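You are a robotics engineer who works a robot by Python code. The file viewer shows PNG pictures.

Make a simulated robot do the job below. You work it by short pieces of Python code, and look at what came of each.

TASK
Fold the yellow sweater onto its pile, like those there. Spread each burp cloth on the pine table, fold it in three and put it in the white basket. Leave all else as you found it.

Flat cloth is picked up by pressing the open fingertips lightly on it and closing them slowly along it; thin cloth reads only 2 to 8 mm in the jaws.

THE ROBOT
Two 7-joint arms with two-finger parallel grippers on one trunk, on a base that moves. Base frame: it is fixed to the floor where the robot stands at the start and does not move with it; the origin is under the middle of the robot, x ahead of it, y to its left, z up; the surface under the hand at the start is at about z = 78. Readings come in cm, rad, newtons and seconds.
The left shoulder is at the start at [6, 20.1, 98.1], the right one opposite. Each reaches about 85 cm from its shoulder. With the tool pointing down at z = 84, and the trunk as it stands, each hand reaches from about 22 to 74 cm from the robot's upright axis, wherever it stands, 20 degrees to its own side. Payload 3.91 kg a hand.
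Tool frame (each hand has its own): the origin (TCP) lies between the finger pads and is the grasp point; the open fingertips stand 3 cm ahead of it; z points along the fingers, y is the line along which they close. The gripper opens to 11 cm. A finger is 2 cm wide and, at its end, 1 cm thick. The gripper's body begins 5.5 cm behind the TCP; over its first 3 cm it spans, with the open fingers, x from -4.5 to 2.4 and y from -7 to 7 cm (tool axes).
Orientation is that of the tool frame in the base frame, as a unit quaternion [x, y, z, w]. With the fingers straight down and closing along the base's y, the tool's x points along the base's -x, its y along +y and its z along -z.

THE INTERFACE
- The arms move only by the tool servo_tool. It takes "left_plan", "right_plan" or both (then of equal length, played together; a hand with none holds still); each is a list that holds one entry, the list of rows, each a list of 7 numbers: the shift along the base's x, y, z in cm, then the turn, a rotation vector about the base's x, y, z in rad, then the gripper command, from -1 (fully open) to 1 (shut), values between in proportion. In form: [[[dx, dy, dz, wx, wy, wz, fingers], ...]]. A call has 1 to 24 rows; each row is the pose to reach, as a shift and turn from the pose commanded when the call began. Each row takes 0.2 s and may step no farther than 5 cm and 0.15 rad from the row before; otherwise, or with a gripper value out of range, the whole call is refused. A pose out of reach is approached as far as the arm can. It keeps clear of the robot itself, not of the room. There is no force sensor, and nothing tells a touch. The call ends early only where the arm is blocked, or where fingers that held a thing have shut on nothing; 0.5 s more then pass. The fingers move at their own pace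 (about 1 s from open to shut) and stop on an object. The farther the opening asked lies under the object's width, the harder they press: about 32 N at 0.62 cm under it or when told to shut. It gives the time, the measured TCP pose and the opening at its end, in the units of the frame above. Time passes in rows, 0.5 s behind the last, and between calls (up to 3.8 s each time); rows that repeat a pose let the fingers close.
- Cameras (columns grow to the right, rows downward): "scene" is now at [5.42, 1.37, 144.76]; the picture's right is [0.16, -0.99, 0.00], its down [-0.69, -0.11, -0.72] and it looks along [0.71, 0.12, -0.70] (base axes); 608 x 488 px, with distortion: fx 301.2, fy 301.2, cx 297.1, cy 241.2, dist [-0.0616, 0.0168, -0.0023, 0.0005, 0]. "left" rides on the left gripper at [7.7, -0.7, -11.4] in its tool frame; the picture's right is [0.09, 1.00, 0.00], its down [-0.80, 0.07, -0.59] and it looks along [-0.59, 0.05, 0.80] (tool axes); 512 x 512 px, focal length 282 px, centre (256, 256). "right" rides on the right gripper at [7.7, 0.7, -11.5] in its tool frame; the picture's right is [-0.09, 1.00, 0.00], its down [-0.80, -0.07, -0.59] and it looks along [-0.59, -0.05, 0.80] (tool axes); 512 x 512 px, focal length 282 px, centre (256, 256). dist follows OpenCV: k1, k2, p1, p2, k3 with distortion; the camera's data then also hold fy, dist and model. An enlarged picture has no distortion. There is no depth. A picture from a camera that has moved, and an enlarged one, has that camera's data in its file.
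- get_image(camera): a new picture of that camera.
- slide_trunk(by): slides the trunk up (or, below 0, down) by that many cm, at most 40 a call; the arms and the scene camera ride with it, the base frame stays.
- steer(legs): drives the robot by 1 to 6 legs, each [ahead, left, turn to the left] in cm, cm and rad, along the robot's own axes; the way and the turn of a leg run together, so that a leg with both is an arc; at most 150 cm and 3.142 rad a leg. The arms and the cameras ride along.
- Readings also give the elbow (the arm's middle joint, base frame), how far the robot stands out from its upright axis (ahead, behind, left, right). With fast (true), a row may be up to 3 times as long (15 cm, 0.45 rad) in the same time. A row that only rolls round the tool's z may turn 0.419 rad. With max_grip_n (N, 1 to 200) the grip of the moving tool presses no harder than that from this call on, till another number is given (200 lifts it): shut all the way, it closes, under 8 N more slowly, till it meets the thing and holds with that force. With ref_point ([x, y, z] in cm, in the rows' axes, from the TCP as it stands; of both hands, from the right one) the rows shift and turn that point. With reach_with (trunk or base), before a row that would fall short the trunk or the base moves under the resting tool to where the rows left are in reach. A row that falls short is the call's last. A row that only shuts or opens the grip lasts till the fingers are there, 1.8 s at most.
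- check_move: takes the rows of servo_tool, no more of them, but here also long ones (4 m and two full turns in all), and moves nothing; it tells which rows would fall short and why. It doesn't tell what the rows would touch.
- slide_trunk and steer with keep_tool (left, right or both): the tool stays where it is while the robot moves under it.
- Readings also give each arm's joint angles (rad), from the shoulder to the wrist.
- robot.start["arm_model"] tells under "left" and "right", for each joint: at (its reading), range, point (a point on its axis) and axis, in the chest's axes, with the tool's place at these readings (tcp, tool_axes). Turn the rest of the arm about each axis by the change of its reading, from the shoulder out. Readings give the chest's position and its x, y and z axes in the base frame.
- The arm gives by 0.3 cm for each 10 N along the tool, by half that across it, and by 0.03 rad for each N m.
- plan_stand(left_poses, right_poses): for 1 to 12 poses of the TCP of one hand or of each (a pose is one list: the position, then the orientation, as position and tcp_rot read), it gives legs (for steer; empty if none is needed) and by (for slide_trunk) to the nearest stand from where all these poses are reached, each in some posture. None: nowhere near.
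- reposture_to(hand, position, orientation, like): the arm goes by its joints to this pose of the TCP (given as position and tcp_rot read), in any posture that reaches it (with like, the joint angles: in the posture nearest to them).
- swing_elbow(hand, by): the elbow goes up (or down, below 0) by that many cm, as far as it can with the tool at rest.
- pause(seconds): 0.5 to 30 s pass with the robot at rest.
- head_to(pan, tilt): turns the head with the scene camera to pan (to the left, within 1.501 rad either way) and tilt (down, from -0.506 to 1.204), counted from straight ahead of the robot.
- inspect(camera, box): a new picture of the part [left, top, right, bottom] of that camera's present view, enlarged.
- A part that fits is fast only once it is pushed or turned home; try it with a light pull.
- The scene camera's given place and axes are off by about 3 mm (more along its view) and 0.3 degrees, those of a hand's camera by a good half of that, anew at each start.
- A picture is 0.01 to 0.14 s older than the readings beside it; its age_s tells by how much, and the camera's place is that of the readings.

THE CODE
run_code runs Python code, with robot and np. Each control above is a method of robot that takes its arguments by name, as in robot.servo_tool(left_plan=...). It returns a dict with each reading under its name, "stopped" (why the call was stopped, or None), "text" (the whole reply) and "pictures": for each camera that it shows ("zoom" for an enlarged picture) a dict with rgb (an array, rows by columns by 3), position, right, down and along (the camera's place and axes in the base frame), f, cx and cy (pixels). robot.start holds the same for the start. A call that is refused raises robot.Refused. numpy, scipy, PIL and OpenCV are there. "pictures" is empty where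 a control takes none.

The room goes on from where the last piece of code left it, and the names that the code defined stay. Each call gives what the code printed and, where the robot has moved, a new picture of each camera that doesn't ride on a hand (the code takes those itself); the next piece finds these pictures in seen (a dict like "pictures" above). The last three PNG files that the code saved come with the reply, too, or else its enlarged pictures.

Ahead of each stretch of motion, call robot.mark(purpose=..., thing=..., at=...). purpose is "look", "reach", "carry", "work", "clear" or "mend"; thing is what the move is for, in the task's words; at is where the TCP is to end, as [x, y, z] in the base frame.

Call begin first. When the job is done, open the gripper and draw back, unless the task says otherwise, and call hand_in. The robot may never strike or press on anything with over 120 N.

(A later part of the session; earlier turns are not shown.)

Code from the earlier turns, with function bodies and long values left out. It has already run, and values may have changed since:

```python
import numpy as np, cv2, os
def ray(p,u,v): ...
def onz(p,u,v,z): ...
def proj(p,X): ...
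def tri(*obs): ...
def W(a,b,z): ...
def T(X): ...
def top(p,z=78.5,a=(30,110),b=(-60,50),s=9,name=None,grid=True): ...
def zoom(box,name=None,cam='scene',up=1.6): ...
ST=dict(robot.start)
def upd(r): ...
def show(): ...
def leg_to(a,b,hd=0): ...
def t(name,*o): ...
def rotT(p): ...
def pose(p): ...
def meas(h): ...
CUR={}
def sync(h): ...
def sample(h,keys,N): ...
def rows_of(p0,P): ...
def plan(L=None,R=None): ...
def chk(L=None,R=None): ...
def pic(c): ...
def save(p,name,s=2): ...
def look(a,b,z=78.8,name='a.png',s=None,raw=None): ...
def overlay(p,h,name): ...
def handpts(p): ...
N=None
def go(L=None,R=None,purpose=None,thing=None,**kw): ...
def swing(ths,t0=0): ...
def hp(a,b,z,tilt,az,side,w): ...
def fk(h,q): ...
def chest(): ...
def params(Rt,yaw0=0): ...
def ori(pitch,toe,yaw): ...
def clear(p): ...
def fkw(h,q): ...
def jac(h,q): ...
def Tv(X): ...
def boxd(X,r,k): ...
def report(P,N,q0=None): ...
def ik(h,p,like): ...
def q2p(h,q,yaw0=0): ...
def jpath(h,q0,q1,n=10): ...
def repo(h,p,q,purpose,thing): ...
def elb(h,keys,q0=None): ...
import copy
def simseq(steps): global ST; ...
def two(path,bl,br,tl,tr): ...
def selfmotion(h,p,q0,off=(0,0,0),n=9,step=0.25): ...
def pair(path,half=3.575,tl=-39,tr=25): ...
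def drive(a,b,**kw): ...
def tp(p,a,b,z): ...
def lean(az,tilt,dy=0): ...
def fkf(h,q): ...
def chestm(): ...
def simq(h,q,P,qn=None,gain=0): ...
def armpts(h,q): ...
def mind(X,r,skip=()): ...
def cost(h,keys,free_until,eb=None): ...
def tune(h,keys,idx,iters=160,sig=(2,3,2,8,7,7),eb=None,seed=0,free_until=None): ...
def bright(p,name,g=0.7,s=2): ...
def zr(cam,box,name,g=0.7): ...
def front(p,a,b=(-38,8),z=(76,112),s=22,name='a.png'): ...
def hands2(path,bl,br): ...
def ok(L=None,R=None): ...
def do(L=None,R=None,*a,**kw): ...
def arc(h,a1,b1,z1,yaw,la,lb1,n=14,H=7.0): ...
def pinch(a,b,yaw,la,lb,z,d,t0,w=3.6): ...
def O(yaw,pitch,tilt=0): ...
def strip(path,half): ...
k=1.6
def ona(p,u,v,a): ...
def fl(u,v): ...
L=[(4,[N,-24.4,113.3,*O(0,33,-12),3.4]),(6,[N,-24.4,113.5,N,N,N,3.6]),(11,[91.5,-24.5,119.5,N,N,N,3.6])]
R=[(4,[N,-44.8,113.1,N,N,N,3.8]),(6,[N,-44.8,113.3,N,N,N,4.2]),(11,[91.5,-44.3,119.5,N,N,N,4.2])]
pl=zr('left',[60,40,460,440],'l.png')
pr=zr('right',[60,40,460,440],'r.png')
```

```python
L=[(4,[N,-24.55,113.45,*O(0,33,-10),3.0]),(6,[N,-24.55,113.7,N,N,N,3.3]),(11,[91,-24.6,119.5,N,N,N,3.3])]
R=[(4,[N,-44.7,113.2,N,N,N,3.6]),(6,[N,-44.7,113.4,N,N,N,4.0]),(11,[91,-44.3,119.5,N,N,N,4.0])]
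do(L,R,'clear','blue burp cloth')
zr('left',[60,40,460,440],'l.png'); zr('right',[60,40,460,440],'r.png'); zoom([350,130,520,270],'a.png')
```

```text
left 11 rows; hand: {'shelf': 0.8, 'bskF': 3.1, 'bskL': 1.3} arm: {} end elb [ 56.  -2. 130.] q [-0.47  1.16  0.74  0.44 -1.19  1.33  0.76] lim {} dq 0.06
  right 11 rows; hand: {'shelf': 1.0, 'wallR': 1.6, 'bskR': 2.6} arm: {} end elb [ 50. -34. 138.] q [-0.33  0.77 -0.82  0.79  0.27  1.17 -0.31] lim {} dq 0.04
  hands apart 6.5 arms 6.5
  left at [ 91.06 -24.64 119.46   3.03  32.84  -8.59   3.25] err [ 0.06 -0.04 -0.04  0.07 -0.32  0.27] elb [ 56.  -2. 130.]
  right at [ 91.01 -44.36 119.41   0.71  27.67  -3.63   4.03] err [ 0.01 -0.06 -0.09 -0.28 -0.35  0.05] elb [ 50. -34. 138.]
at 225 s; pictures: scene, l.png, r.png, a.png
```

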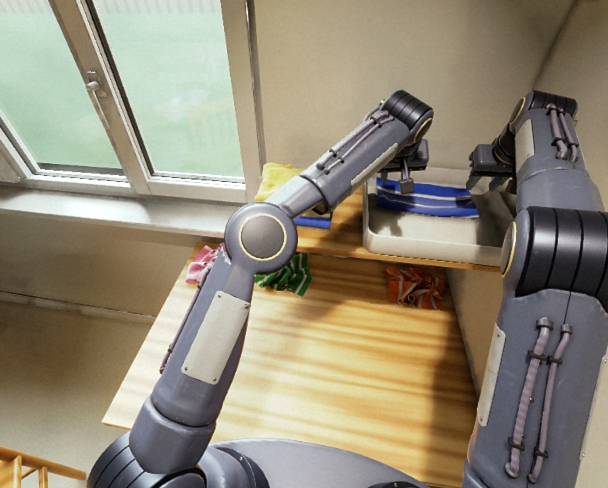

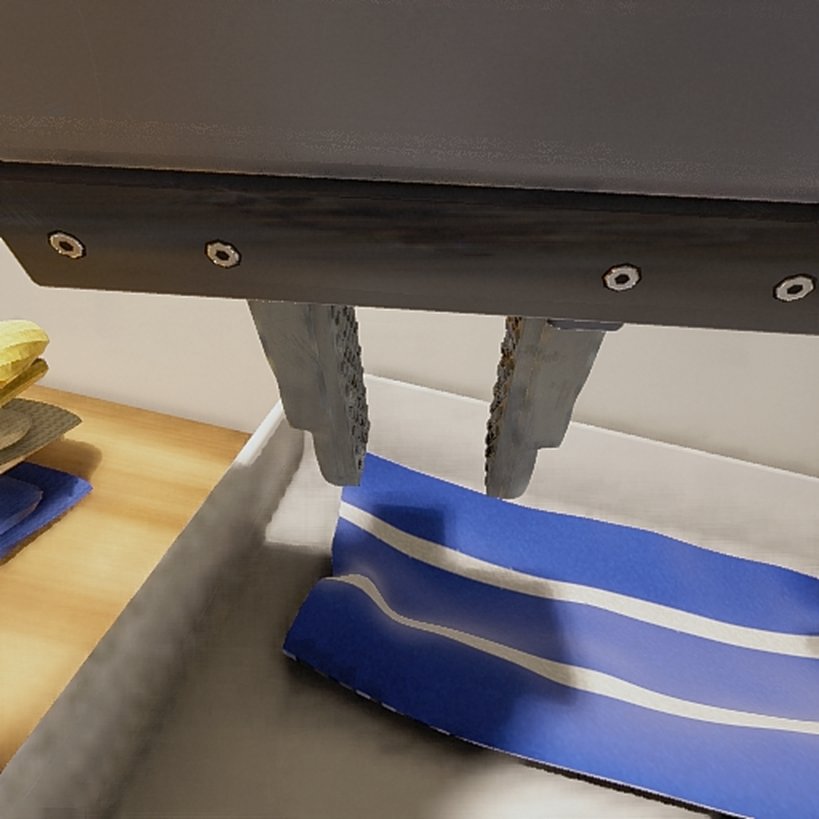

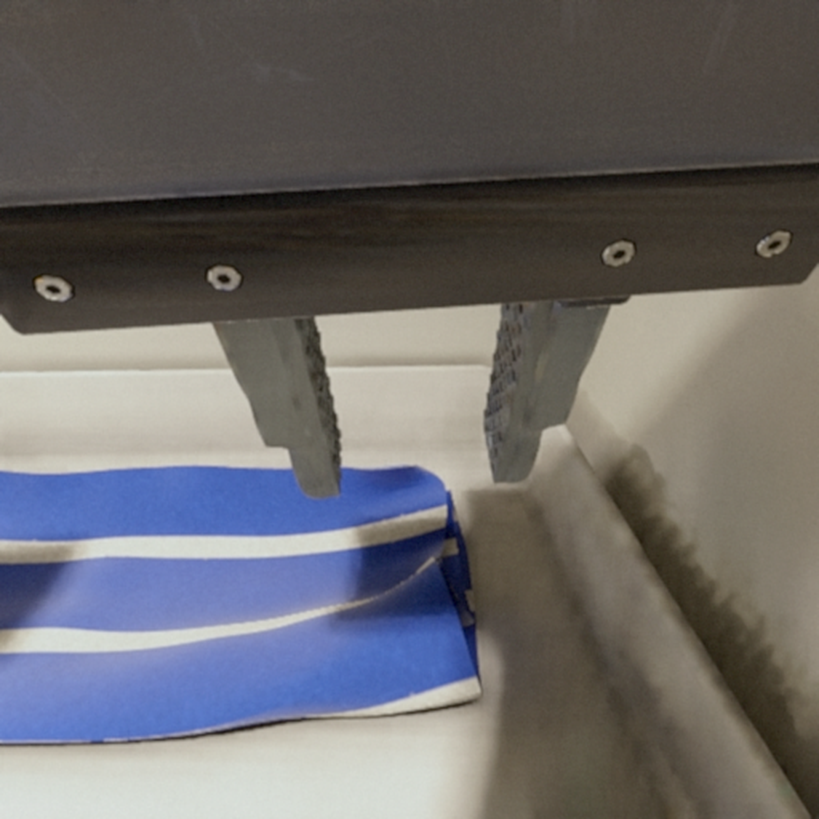

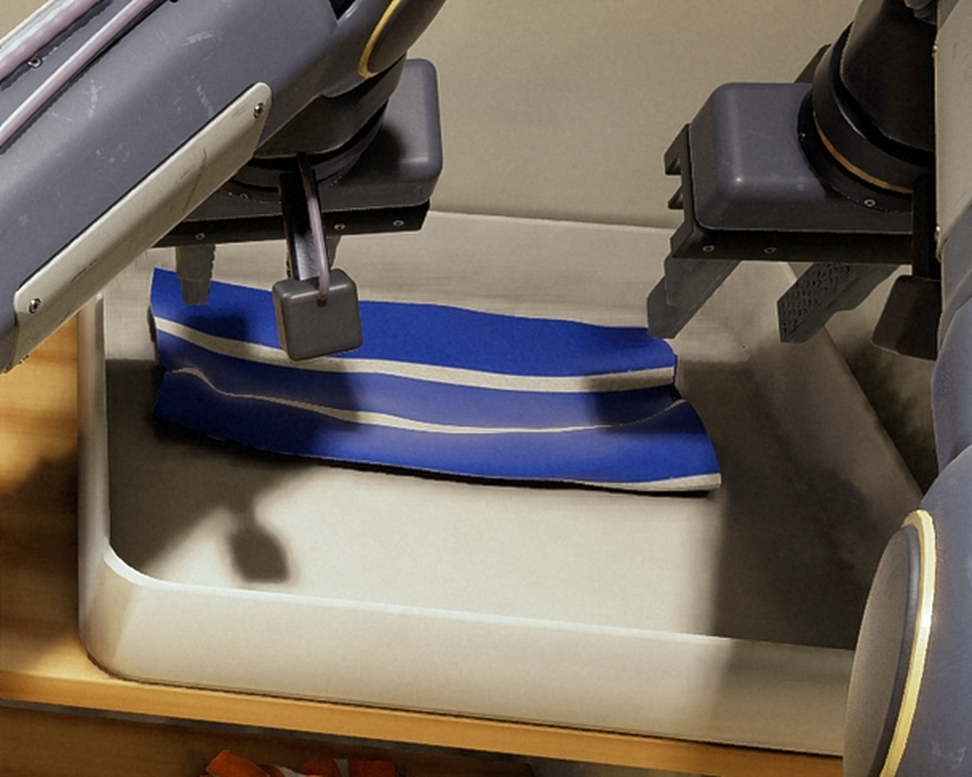

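```python
pl=zoom([60,40,460,440],None,'left'); pr=zoom([60,40,460,440],None,'right'); ps=zoom([350,130,520,270])
t('near stripe R end',(pr,*fl(437,560)),(ps,682/k,399/k))
t('far stripe R end',(pr,*fl(446,515)),(ps,674/k,376/k))
t('near corner R',(pr,*fl(480,692)),(ps,720/k,486/k))
t('near stripe L end',(pl,*fl(325,578)),(ps,165/k,372/k))
t('far stripe L end',(pl,*fl(341,510)),(ps,156/k,323/k))
t('far corner L',(pl,*fl(365,452)),(ps,154/k,268/k))
t('near corner L',(pl,*fl(283,650)),(ps,154/k,414/k))
look((72,106),(-53,-17),112.8,name='a.png')
look((78,104),(-53,-25),79,name='b.png',raw='c.png')
```

```text
near stripe R end [ 91.9  -45.04 115.11] [0.25, 0.25]
far stripe R end [ 95.25 -45.87 114.13] [0.18, 0.18]
near corner R [ 87.84 -45.97 113.83] [0.02, 0.02]
near stripe L end [ 92.37 -22.56 113.91] [0.19, 0.19]
far stripe L end [ 96.86 -22.31 113.54] [0.24, 0.24]
far corner L [103.21 -22.5  112.77] [0.22, 0.22]
near corner L [ 89.43 -22.02 113.62] [0.18, 0.18]
at 225 s; pictures: a.png, c.png, b.png
```

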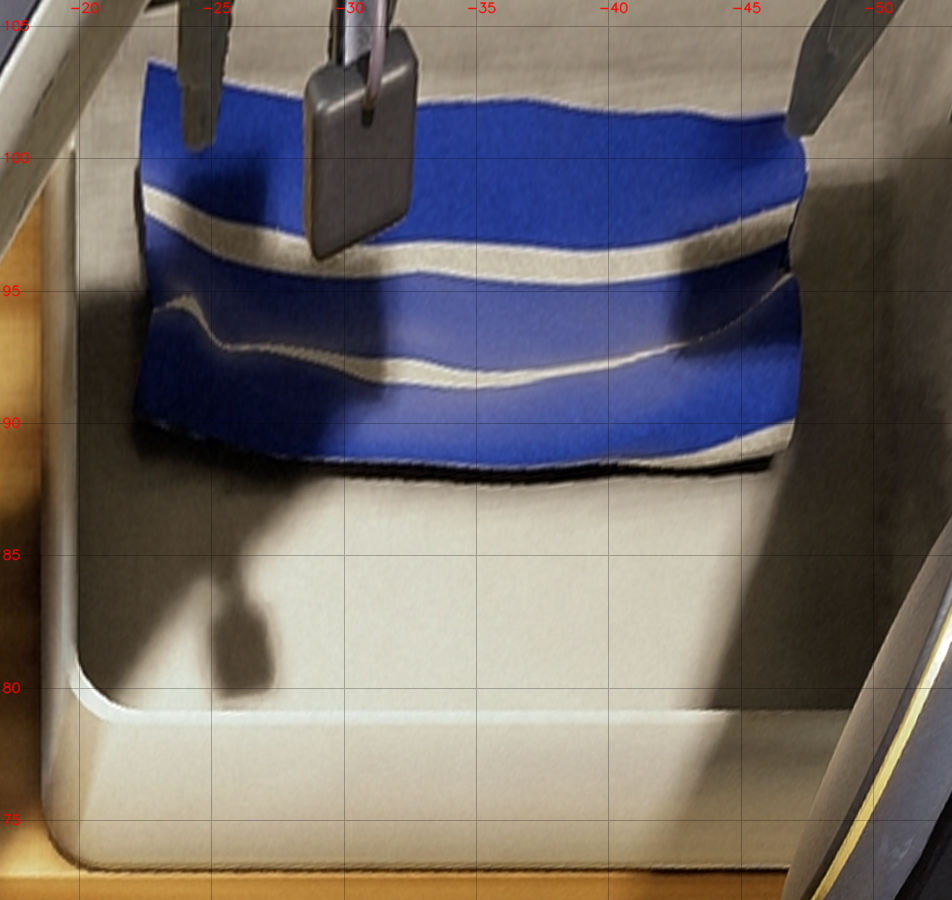

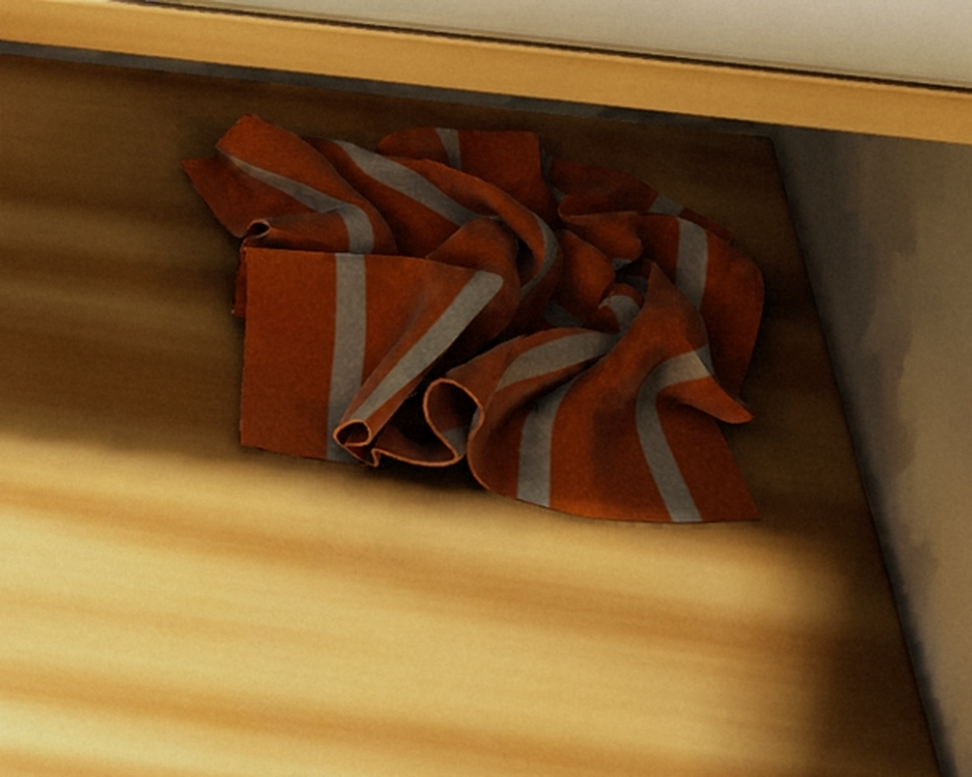

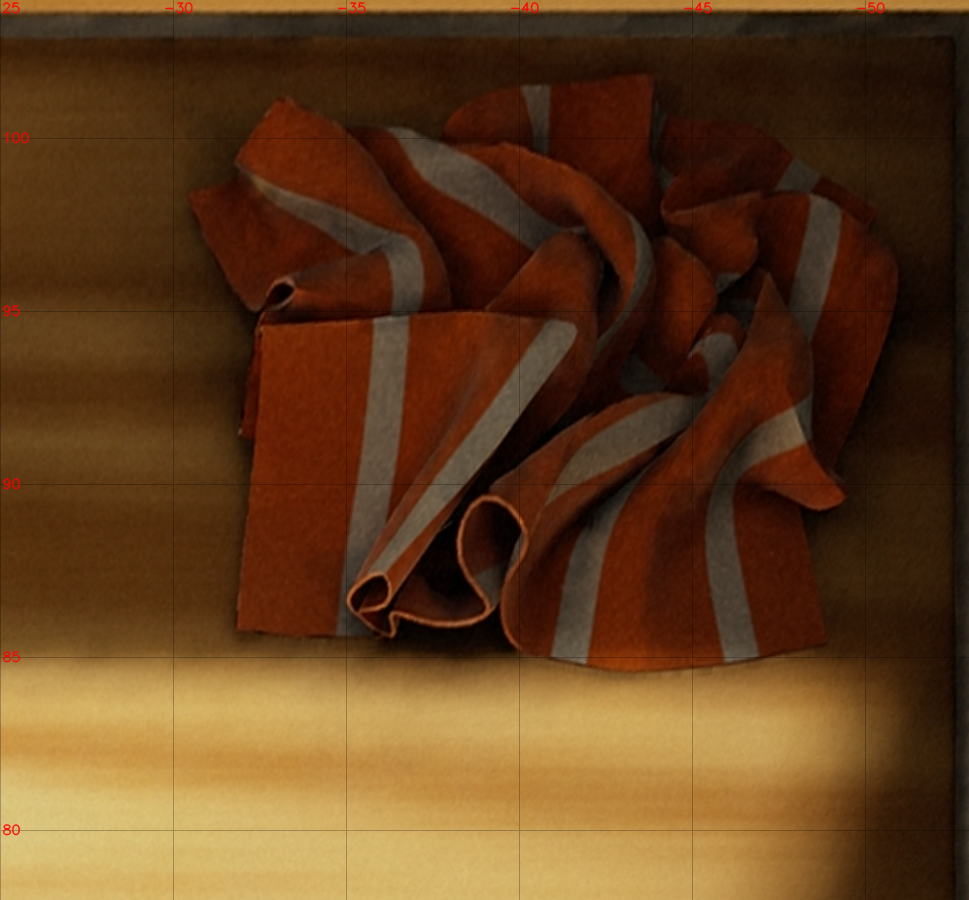

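```python
IGN=set()
for azl,azr,bl,br in((-50,-25,-33.3,-46.7),(-55,-22,-33.3,-46.5),(-60,-25,-33.3,-46.7)):
    pL=[87.7,bl,78.6,*lean(azl,40),3.4]; pR=[87.2,br,78.6,*lean(azr,40),3.4]
    X,r=handpts(np.array(pL));Y,s=handpts(np.array(pR))
    print(azl,azr,(np.linalg.norm(X[:,None]-Y[None],axis=2)-r[:,None]-s[None]).min().round(1),{k:round(v,1) for k,v in clear(np.array(pR)).items() if v<4})
```

```text
-50 -25 1.0 {'wallR': np.float64(1.2), 'table': np.float64(-0.0)}
-55 -22 1.7 {'wallR': np.float64(1.1), 'table': np.float64(-0.0)}
-60 -25 2.1 {'wallR': np.float64(1.2), 'table': np.float64(-0.0)}
at 225 s; pictures: none, as the robot has not moved
```

```python
KL=[(7,[70,-20,122,*lean(-15,25),3.4]),(11,[62,-17,113,*lean(-20,22),3.4]),(17,[63,-18,94,*lean(-30,25),3.4]),(22,[74,-25,84.5,*lean(-38,36),3.4]),(27,[83.5,-30,81.8,*lean(-40,40),3.4])]
KR=[(7,[70,-41,122,*lean(0,22),3.4]),(11,[62,-39,113,*lean(-5,18),3.4]),(17,[60,-39,95,*lean(-10,22),3.4]),(22,[68,-42,86,*lean(-18,34),3.4]),(27,[74,-44,83,*lean(-20,38),3.4])]
KL=tune('left',KL,[0,1,2,3],free_until=23); KR=tune('right',KR,[0,1,2,3],free_until=23)
for K in(KL,KR):
    for k_ in K: print(k_[0],np.round(k_[1],0))
P=chk(KL,KR)
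simseq([('go',KL,KR),('go',[(5,[87.8,-33.2,78.6,*lean(-40,40),3.4])],None),('go',[(5,[84,-24,81,*lean(-35,40),0])],[(5,[82,-44.5,82,*lean(-22,40),3.4])]),('go',None,[(5,[87.2,-46.5,78.6,*lean(-25,40),3.4])])])
```

```text
left cost 12.7 -> 11.9
right cost 72.8 -> 6.7
7 [ 72. -23. 121. -11.  16. -12.   3.]
11 [ 65. -21. 111. -28.  23.  -8.   3.]
17 [ 63. -19.  92. -43.  19.  -4.   3.]
22 [ 69. -24.  85. -44.  29.  -5.   3.]
27 [ 84. -30.  82. -40.  31. -26.   3.]
7 [ 71. -38. 122.  -5.  13.   2.   3.]
11 [ 65. -38. 109.  -1.   6.   1.   3.]
17 [ 62. -40.  92. -14.   9.  -7.   3.]
22 [ 69. -40.  89.  -9.  26.  -6.   3.]
27 [ 74. -44.  83. -20.  36. -13.   3.]
  left 27 rows; hand: {'shelf': 3.4, 'bskF': 3.4, 'bskL': 2.8, 'table': 3.2} arm: {'shelf': 1.6, 'bskF': 4.7, 'bskL': 4.5} end elb [ 61.   4. 117.] q [-0.14  1.47  0.53  1.23 -1.87  0.45  1.03] lim {} dq 0.18
  right 27 rows; hand: {'wallR': 2.6} arm: {} end elb [ 55. -37. 132.] q [-0.12  0.93 -0.47  2.01  0.19 -0.47 -0.01] lim {} dq 0.14
  hands apart 1.8 arms 1.8
every row is in reach
  left 27 rows; hand: {'shelf': 3.4, 'bskF': 3.4, 'bskL': 2.8, 'table': 3.2} arm: {'shelf': 1.6, 'bskF': 4.7, 'bskL': 4.5} end elb [ 61.   4. 117.] q [-0.14  1.47  0.53  1.23 -1.87  0.45  1.03] lim {} dq 0.18
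  right 27 rows; hand: {'wallR': 2.6} arm: {} end elb [ 55. -37. 132.] q [-0.12  0.93 -0.47  2.01  0.19 -0.47 -0.01] lim {} dq 0.14
  hands apart 1.8 arms 1.8
   -> ok
  left 5 rows; hand: {'shelf': 3.9, 'table': -0.0} arm: {'shelf': 1.5, 'bskF': 4.7, 'bskL': 4.6} end elb [ 61.  -0. 111.] q [-0.2   1.68  0.6   0.86 -1.59  0.45  0.63] lim {} dq 0.1
  hands apart 4.6 arms 4.6
   -> ok
  left 5 rows; hand: {'table': 0.4} arm: {'shelf': 1.5} end elb [ 62.   7. 118.] q [-0.04  1.41  0.5   1.35 -2.05  0.45  1.25] lim {} dq 0.16
  right 5 rows; hand: {'wallR': 3.1, 'table': 3.4} arm: {'shelf': 4.1, 'bskF': 4.8} end elb [ 57. -35. 129.] q [-0.15  1.07 -0.52  1.72  0.3  -0.31 -0.01] lim {} dq 0.07
  hands apart 4.5 arms 4.5
   -> ok
  right 5 rows; hand: {'wallR': 1.4, 'table': -0.0} arm: {'shelf': 1.2, 'bskF': 2.2} end elb [ 60. -34. 124.] q [-0.12  1.24 -0.58  1.45  0.39 -0.18  0.01] lim {} dq 0.07
  hands apart 6.8 arms 6.8
   -> ok
at 225 s; pictures: scene
```

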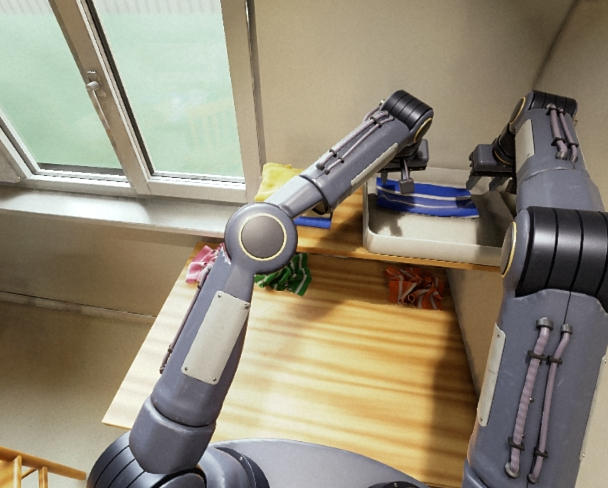

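```python
def withbase(da,db,dz,fn):
    sST=copy.deepcopy({k:v for k,v in ST.items() if k!='arm_model'}); sC={h:CUR[h].copy() for h in CUR}
    try:
        ST['chest position']=(np.array(ST['chest position'])+W(da,db,dz)).tolist()
        for h in CUR: CUR[h][:3]+=[da,db,dz]
        return fn()
    finally: ST.update(sST); CUR.update(sC)
def trial():
    KL=[(6,[70,-22,122,*lean(-15,22),3.4]),(10,[64,-20,112,*lean(-22,20),3.4]),(16,[63,-19,94,*lean(-30,22),3.4]),(21,[72,-24,85,*lean(-38,34),3.4]),(26,[83.5,-29.5,81.8,*lean(-40,42),3.4])]
    KR=[(6,[70,-41,122,*lean(0,16),3.4]),(10,[64,-41,111,*lean(-5,8),3.4]),(16,[61,-41,94,*lean(-10,14),3.4]),(21,[67,-42.5,87,*lean(-14,28),3.4]),(26,[73,-44.5,83.5,*lean(-18,36),3.4])]
    simseq([('go',KL,KR),('go',[(5,[87.8,-33.2,78.6,*lean(-40,42),3.4])],None),('go',[(5,[84,-24,81,*lean(-35,42),0])],[(5,[82,-44.5,82,*lean(-22,42),3.4])]),('go',None,[(5,[87.2,-46.5,78.6,*lean(-25,42),3.4])])])
    return KL,KR
for d in((-4,0,0),(-5,-2,0)):
    print('==',d); KL,KR=withbase(*d,trial)
```

```text
== (-4, 0, 0)
  left 26 rows; hand: {'bskF': 3.6, 'bskL': 2.8, 'table': 3.1} arm: {'shelf': 3.5} end elb [ 58.   3. 116.] q [-0.15  1.51  0.5   1.08 -1.69  0.37  0.83] lim {} dq 0.15
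  right 26 rows; hand: {'wallR': 2.4, 'bskF': 3.8} arm: {} end elb [ 50. -39. 132.] q [-0.05  0.9  -0.4   1.89  0.28 -0.33 -0.2 ] lim {} dq 0.13
  hands apart 5.6 arms 5.6
   -> ok
  left 5 rows; hand: {'table': -0.1} arm: {'shelf': 3.4} end elb [ 57.  -2. 108.] q [-0.21  1.77  0.7   0.61 -1.41  0.45  0.3 ] lim {} dq 0.13
  hands apart 5.8 arms 5.8
   -> ok
  left 5 rows; hand: {'table': 0.3} arm: {'shelf': 3.5} end elb [ 58.   6. 117.] q [-0.09  1.44  0.42  1.2  -1.9   0.34  1.12] lim {} dq 0.2
  right 5 rows; hand: {'wallR': 2.6, 'table': 3.3} arm: {} end elb [ 54. -35. 127.] q [-0.12  1.12 -0.49  1.58  0.46 -0.27 -0.18] lim {} dq 0.08
  hands apart 5.5 arms 5.5
   -> ok
  right 5 rows; hand: {'wallR': 1.5, 'table': -0.1} arm: {'shelf': 3.0, 'bskF': 4.1} end elb [ 56. -33. 121.] q [-0.11  1.31 -0.61  1.28  0.59 -0.12 -0.16] lim {} dq 0.07
  hands apart 6.8 arms 6.8
   -> ok
== (-5, -2, 0)
  left 26 rows; hand: {'bskF': 3.6, 'bskL': 3.7, 'table': 3.1} arm: {'shelf': 3.7} end elb [ 57.   3. 116.] q [-0.1   1.5   0.51  1.08 -1.66  0.36  0.75] lim {} dq 0.14
  right 26 rows; hand: {'wallR': 0.7, 'bskF': 3.8, 'bskR': 3.0} arm: {'wallR': 4.8} end elb [ 50. -38. 132.] q [-0.14  0.95 -0.45  1.87  0.31 -0.31 -0.15] lim {} dq 0.13
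  hands apart 5.5 arms 5.5
   -> BAD
  left 5 rows; hand: {'table': -0.1} arm: {'shelf': 3.7} end elb [ 56.  -2. 108.] q [-0.16  1.76  0.71  0.62 -1.39  0.45  0.24] lim {} dq 0.12
  hands apart 5.8 arms 5.8
   -> ok
  left 5 rows; hand: {'table': 0.3} arm: {'shelf': 3.8} end elb [ 57.   5. 117.] q [-0.04  1.43  0.43  1.19 -1.85  0.32  1.03] lim {} dq 0.19
  right 5 rows; hand: {'wallR': 2.6, 'table': 3.3} arm: {} end elb [ 53. -34. 127.] q [-0.21  1.17 -0.56  1.55  0.49 -0.23 -0.11] lim {} dq 0.08
  hands apart 5.5 arms 5.5
   -> ok
  right 5 rows; hand: {'wallR': 1.5, 'table': -0.1} arm: {'shelf': 3.5, 'bskF': 4.6} end elb [ 55. -32. 121.] q [-0.19  1.37 -0.69  1.24  0.62 -0.07 -0.08] lim {} dq 0.07
  hands apart 6.8 arms 6.8
   -> ok
at 225 s; pictures: none, as the robot has not moved
```

```python
robot.mark(purpose='reach',thing='red burp cloth',at=[round(float(v),1) for v in W(85.5,-24.2,122)])
drive(17.9,-12.4)
do(KL,KR,'reach','red burp cloth')
zr('left',[100,60,420,380],'l.png'); zr('right',[100,60,420,380],'r.png'); look((78,104),(-53,-25),79,name='b.png')
```

```text
left T [ 85.55 -23.55 121.9 ] w 3.25 elbow [ 51.48  -0.95 129.9 ] q [-0.471, 1.154, 0.716, 0.452, -1.169, 1.328, 0.771]
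right T [ 85.89 -43.54 122.05] w 4.03 elbow [ 46.1  -33.67 137.7 ] q [-0.34, 0.771, -0.848, 0.791, 0.297, 1.175, -0.312]
robot [ 17.9  -12.42] -0.002 out [70.0, 29.0, 29.0, 36.0] trunk [-56.6, 2.4] stopped None t 226.4
  left 26 rows; hand: {'bskF': 3.6, 'bskL': 2.3, 'table': 3.1} arm: {'shelf': 3.5} end elb [ 57.   3. 116.] q [-0.16  1.52  0.5   1.07 -1.68  0.37  0.82] lim {} dq 0.15
  right 26 rows; hand: {'wallR': 2.5, 'bskF': 3.8} arm: {} end elb [ 50. -39. 132.] q [-0.03  0.9  -0.39  1.9   0.28 -0.33 -0.21] lim {} dq 0.13
  hands apart 5.6 arms 5.6
  left at [ 83.44 -29.48  81.81 -39.94  32.02 -26.8    3.25] err [-0.06  0.02  0.01  0.06 -0.15  0.2 ] elb [ 57.   3. 116.]
  right at [ 72.88 -44.44  83.51 -17.92  34.03 -10.94   3.53] err [-0.12  0.06  0.01  0.08 -0.21  0.18] elb [ 50. -39. 132.]
at 232 s; pictures: scene, l.png, r.png, b.png
```

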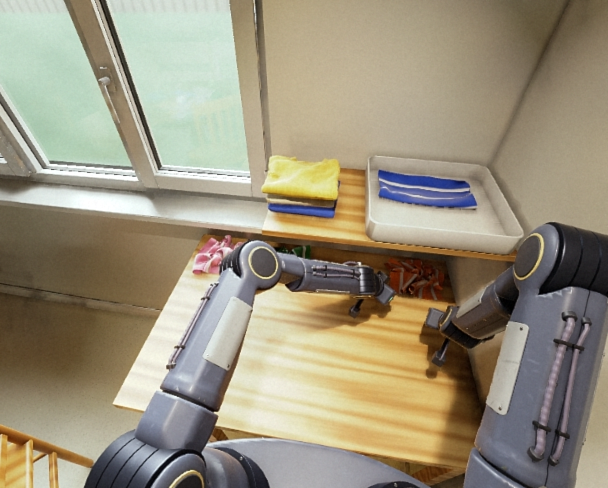

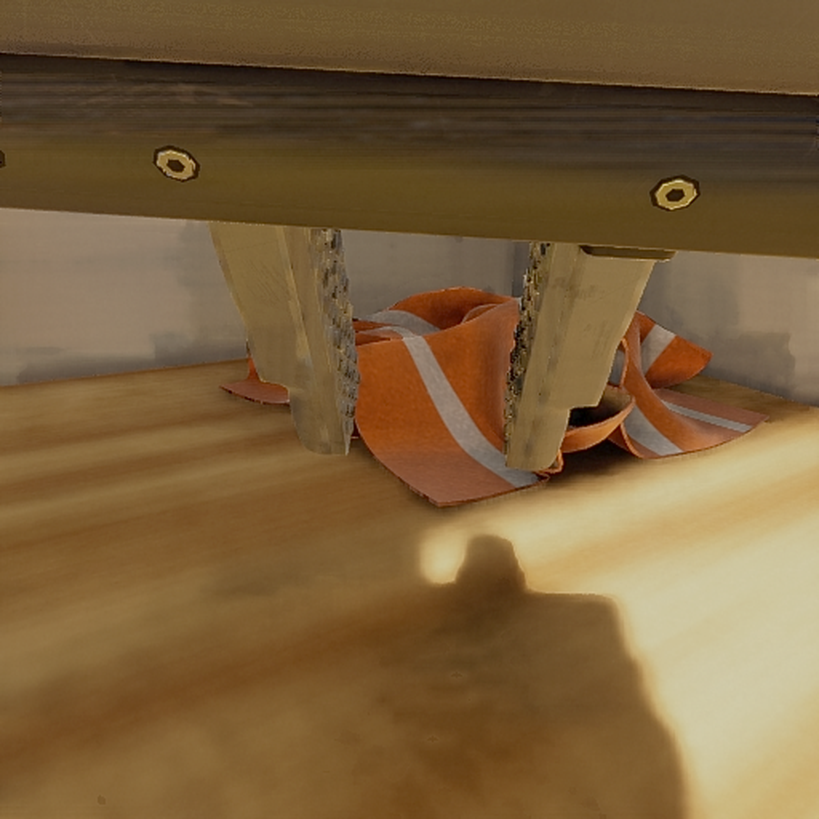

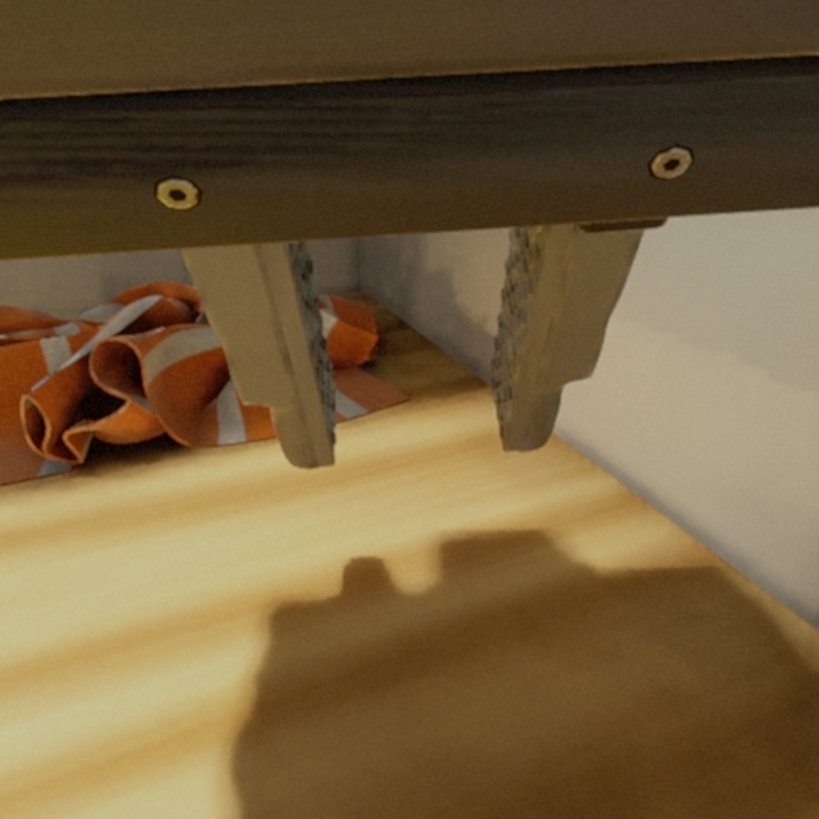

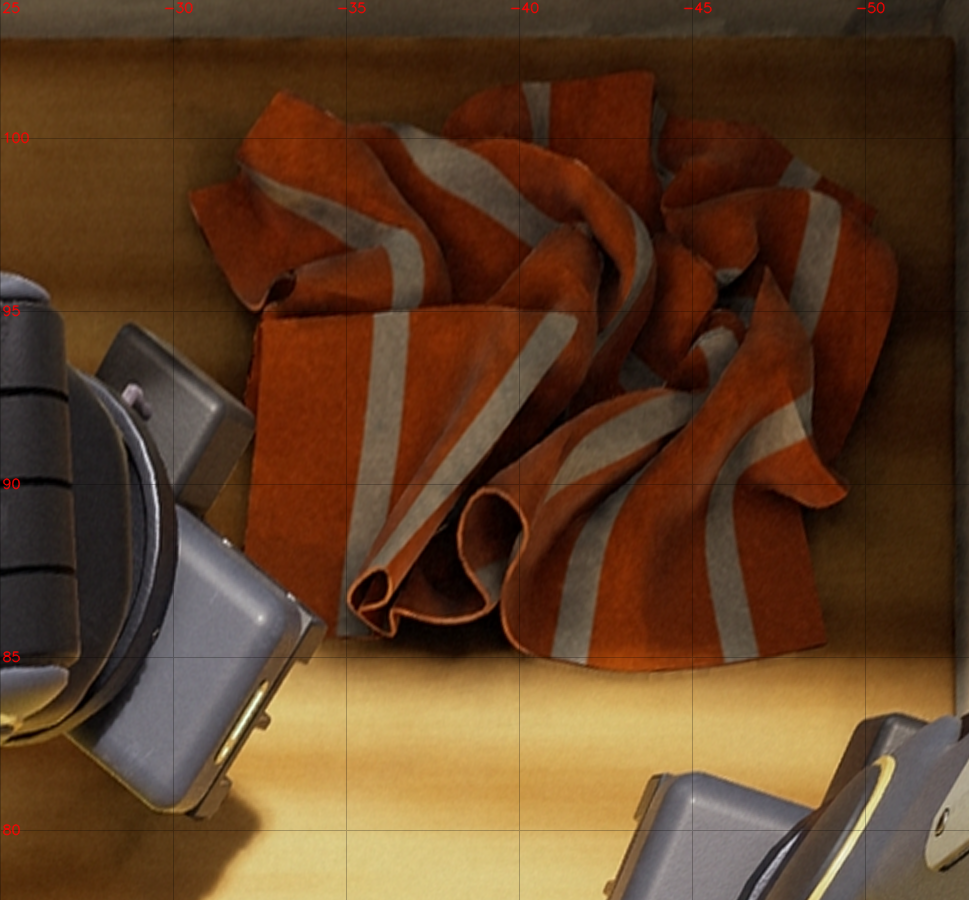

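```python
pl=zoom([100,60,420,380],None,'left'); pr=zoom([100,60,420,380],None,'right')
for nm,(u,v) in (('corner',(440,505)),('side',(385,466)),('side2',(362,442)),('near',(515,490)),('R corner',(766,419))): print(nm,T(onz(pl,*fl(u,v),78.15)))
print('R corner',T(onz(pr,*fl(409,400),78.15)))
t('Rc',(pl,*fl(766,419)),(pr,*fl(409,400)))
t('stripe end',(pl,*fl(527,485)),(pr,*fl(55,473)))
```

```text
corner [ 85.94 -32.13  78.15]
side [ 88.92 -32.24  78.15]
side2 [ 90.95 -32.65  78.15]
near [ 85.61 -34.71  78.15]
R corner [ 85.4  -48.62  78.15]
R corner [ 85.06 -48.6   78.15]
Rc [ 85.43 -48.73  78.05] [0.07, 0.07]
stripe end [ 85.52 -35.14  78.15] [0.1, 0.1]
at 232 s; pictures: 404_zoom.png, 405_zoom.png
```

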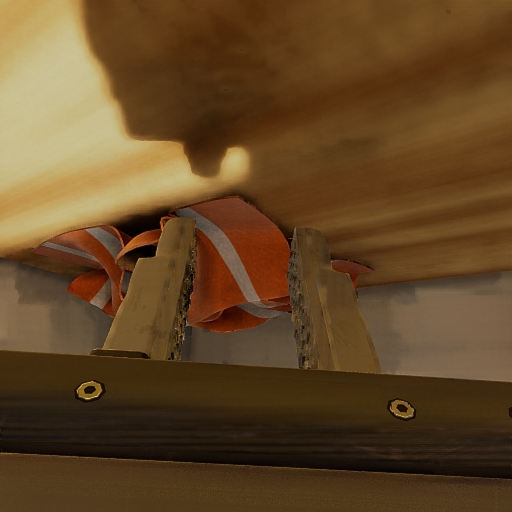

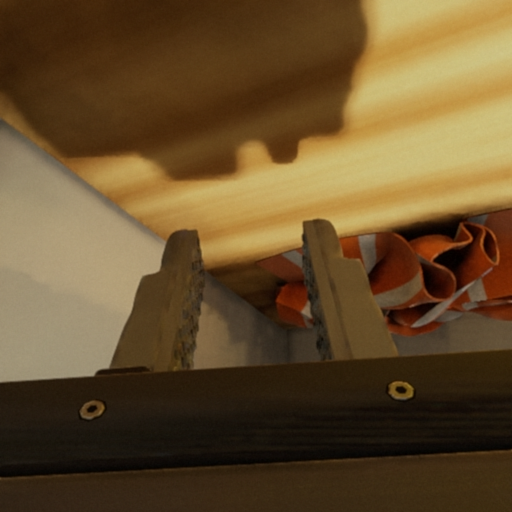

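```python
L=[(4,[87.4,-33.3,80.0,*lean(-40,42),3.4]),(6,[88.0,-33.9,78.55,N,N,N,3.4]),(7,[N,N,78.55,N,N,N,3.4]),(12,[N,N,78.55,N,N,N,0]),(14,[N,N,78.6,N,N,N,0]),(17,[87,-31.5,80.3,*lean(-38,42),0]),(22,[84,-25.5,81,*lean(-33,42),0])]
R=[(14,[73,-44.5,83.5,*lean(-18,36),3.4]),(22,[81,-44.2,82,*lean(-22,42),3.4])]
do(L,R,'reach','red burp cloth')
zr('left',[100,60,420,380],'l.png'); zr('right',[100,60,420,380],'r.png'); look((78,104),(-53,-20),79,name='b.png')
```

```text
left 22 rows; hand: {'table': -0.1} arm: {'shelf': 3.3} end elb [ 57.   4. 117.] q [-0.14  1.47  0.4   1.15 -1.89  0.37  1.17] lim {} dq 0.16
  right 22 rows; hand: {'wallR': 2.5, 'table': 3.3} arm: {} end elb [ 54. -35. 128.] q [-0.11  1.09 -0.47  1.63  0.45 -0.31 -0.18] lim {} dq 0.05
  hands apart 4.8 arms 4.8
  left at [ 83.94 -25.43  81.04 -33.1   35.33 -22.95   0.17] err [-0.06  0.07  0.04 -0.1   0.11 -0.07] elb [ 57.   4. 118.]
  right at [ 80.94 -44.15  82.02 -22.13  39.1  -15.98   3.53] err [-0.06  0.05  0.02 -0.13  0.16 -0.25] elb [ 54. -35. 128.]
at 239 s; pictures: scene, l.png, r.png, b.png
```

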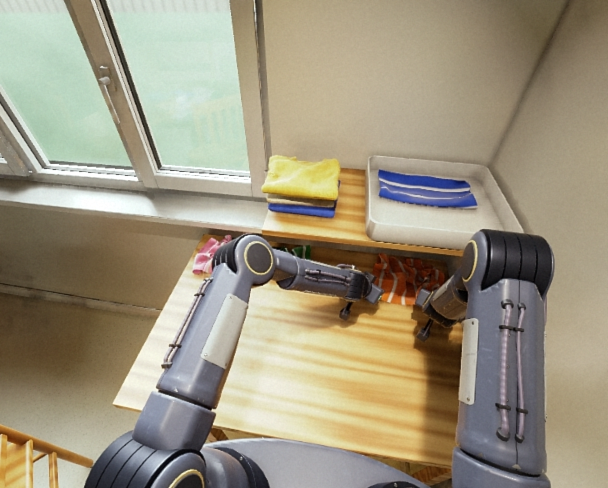

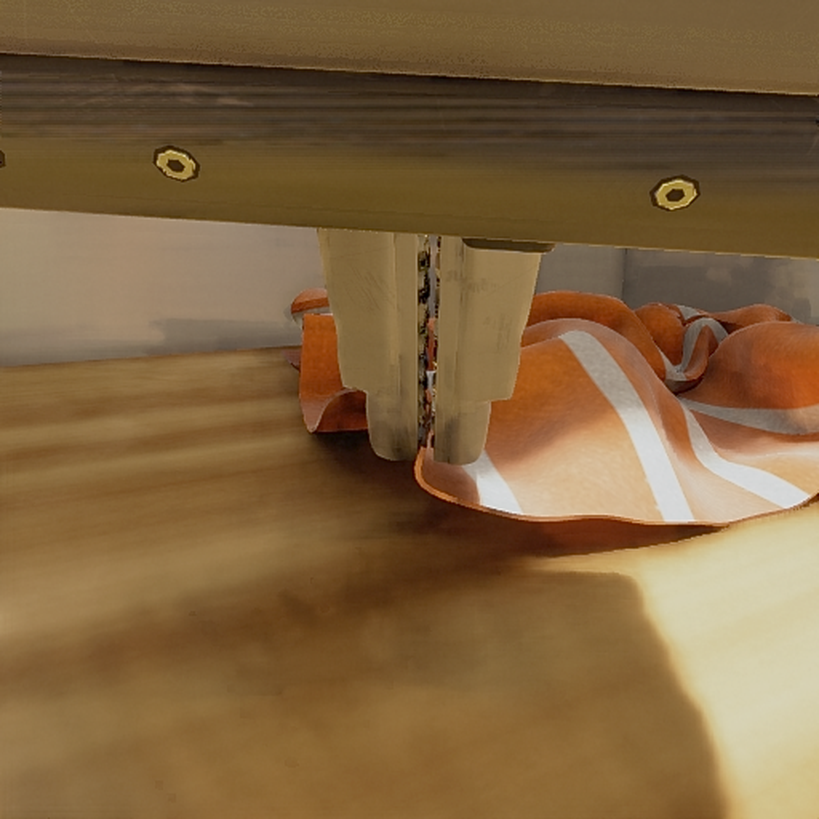

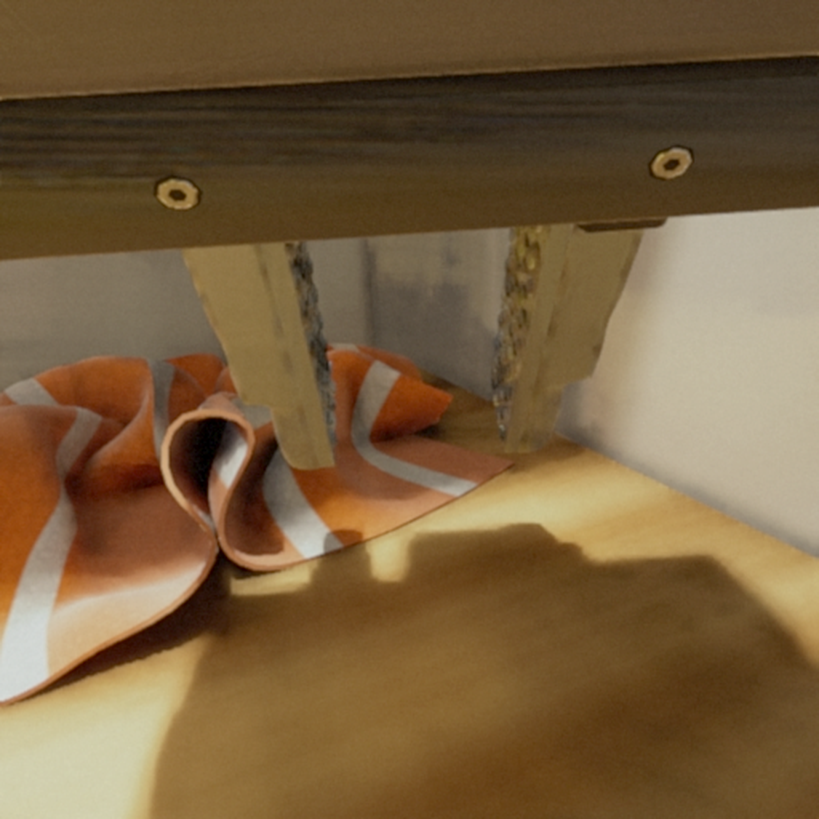

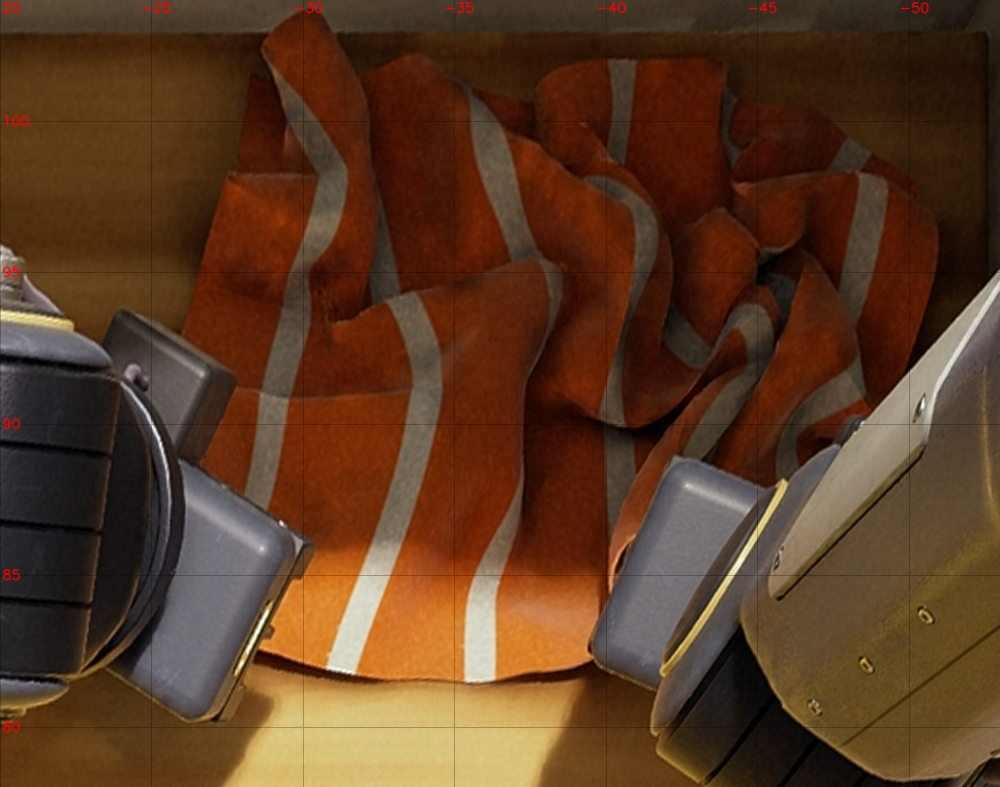

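```python
pr2=zoom([100,60,420,380],None,'right')
for nm,(u,v) in (('corner',(513,465)),('side',(440,443)),('near',(460,496)),('knee',(362,452))): print(nm,T(onz(pr2,*fl(u,v),78.15)))
t('flap tip',(pr2,*fl(452,396)),(pl,*fl(712,352)))
pR=np.array([87.6,-47.0,78.55,*lean(-30,42),3.4]); print({k:round(v,1) for k,v in clear(pR).items() if v<4})
zr('right',[170,130,330,290],'r.png')
```

```text
corner [ 85.29 -49.34  78.15]
side [ 88.28 -48.27  78.15]
near [ 84.26 -46.84  78.15]
knee [ 89.06 -45.66  78.15]
flap tip [ 88.2  -48.77  80.04] [0.24, 0.24]
{'wallR': np.float64(1.6), 'table': np.float64(-0.1)}
at 239 s; pictures: r.png
```

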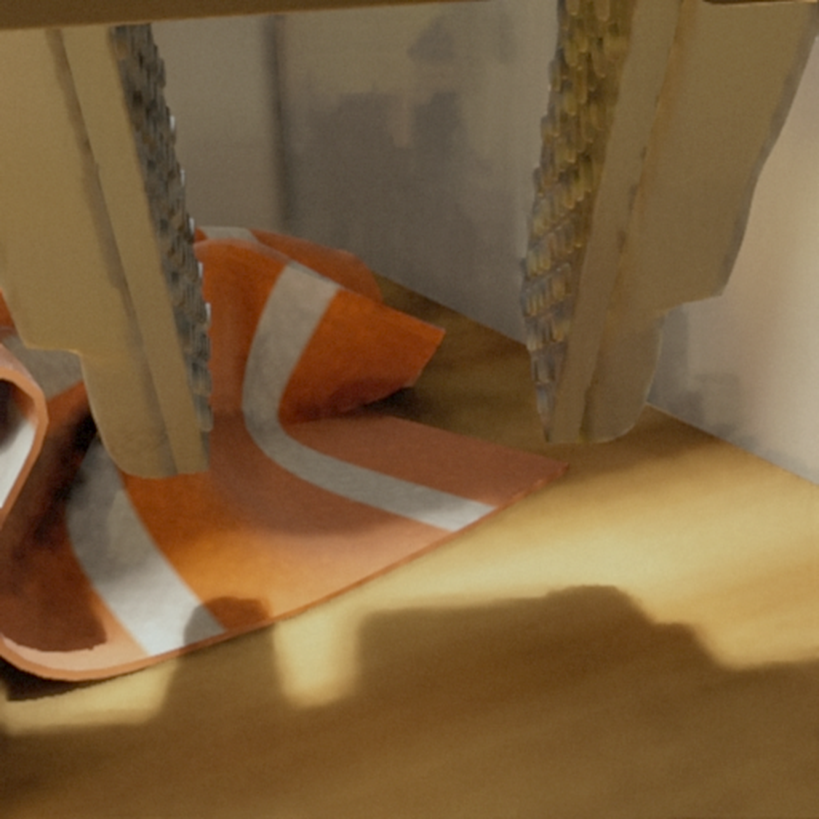

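```python
R=[(4,[86.0,-46.6,79.9,*lean(-27,42),3.4]),(6,[87.0,-47.05,78.55,N,N,N,3.4]),(7,[N,N,78.55,N,N,N,3.4]),(12,[N,N,78.55,N,N,N,0]),(14,[N,N,78.6,N,N,N,0]),(18,[84,-44.5,80.6,*lean(-22,42),0])]
L=[(14,[84,-25.5,81,*lean(-33,42),0]),(18,[82.5,-21.5,81,*lean(-30,42),0])]
do(L,R,'reach','red burp cloth',hand='right')
zr('left',[100,60,420,380],'l.png'); zr('right',[100,60,420,380],'r.png'); look((74,104),(-53,-15),79,name='b.png')
```

```text
left 18 rows; hand: {'table': 2.3} arm: {'shelf': 3.9} end elb [ 57.   8. 118.] q [-0.06  1.4   0.42  1.32 -2.13  0.42  1.41] lim {} dq 0.08
  right 18 rows; hand: {'wallR': 1.2, 'table': -0.1} arm: {'shelf': 3.0, 'bskF': 3.9} end elb [ 55. -34. 125.] q [-0.1   1.18 -0.49  1.49  0.49 -0.24 -0.2 ] lim {} dq 0.08
  hands apart 5.1 arms 5.1
  left at [ 82.44 -21.47  81.06 -30.    36.25 -20.97   0.17] err [-0.06  0.03  0.06  0.   -0.13  0.03] elb [ 57.   8. 118.]
  right at [ 83.92 -44.48  80.57 -22.12  38.62 -15.93   0.17] err [-0.08  0.02 -0.03 -0.12 -0.32 -0.2 ] elb [ 55. -34. 126.]
at 245 s; pictures: scene, l.png, r.png, b.png
```

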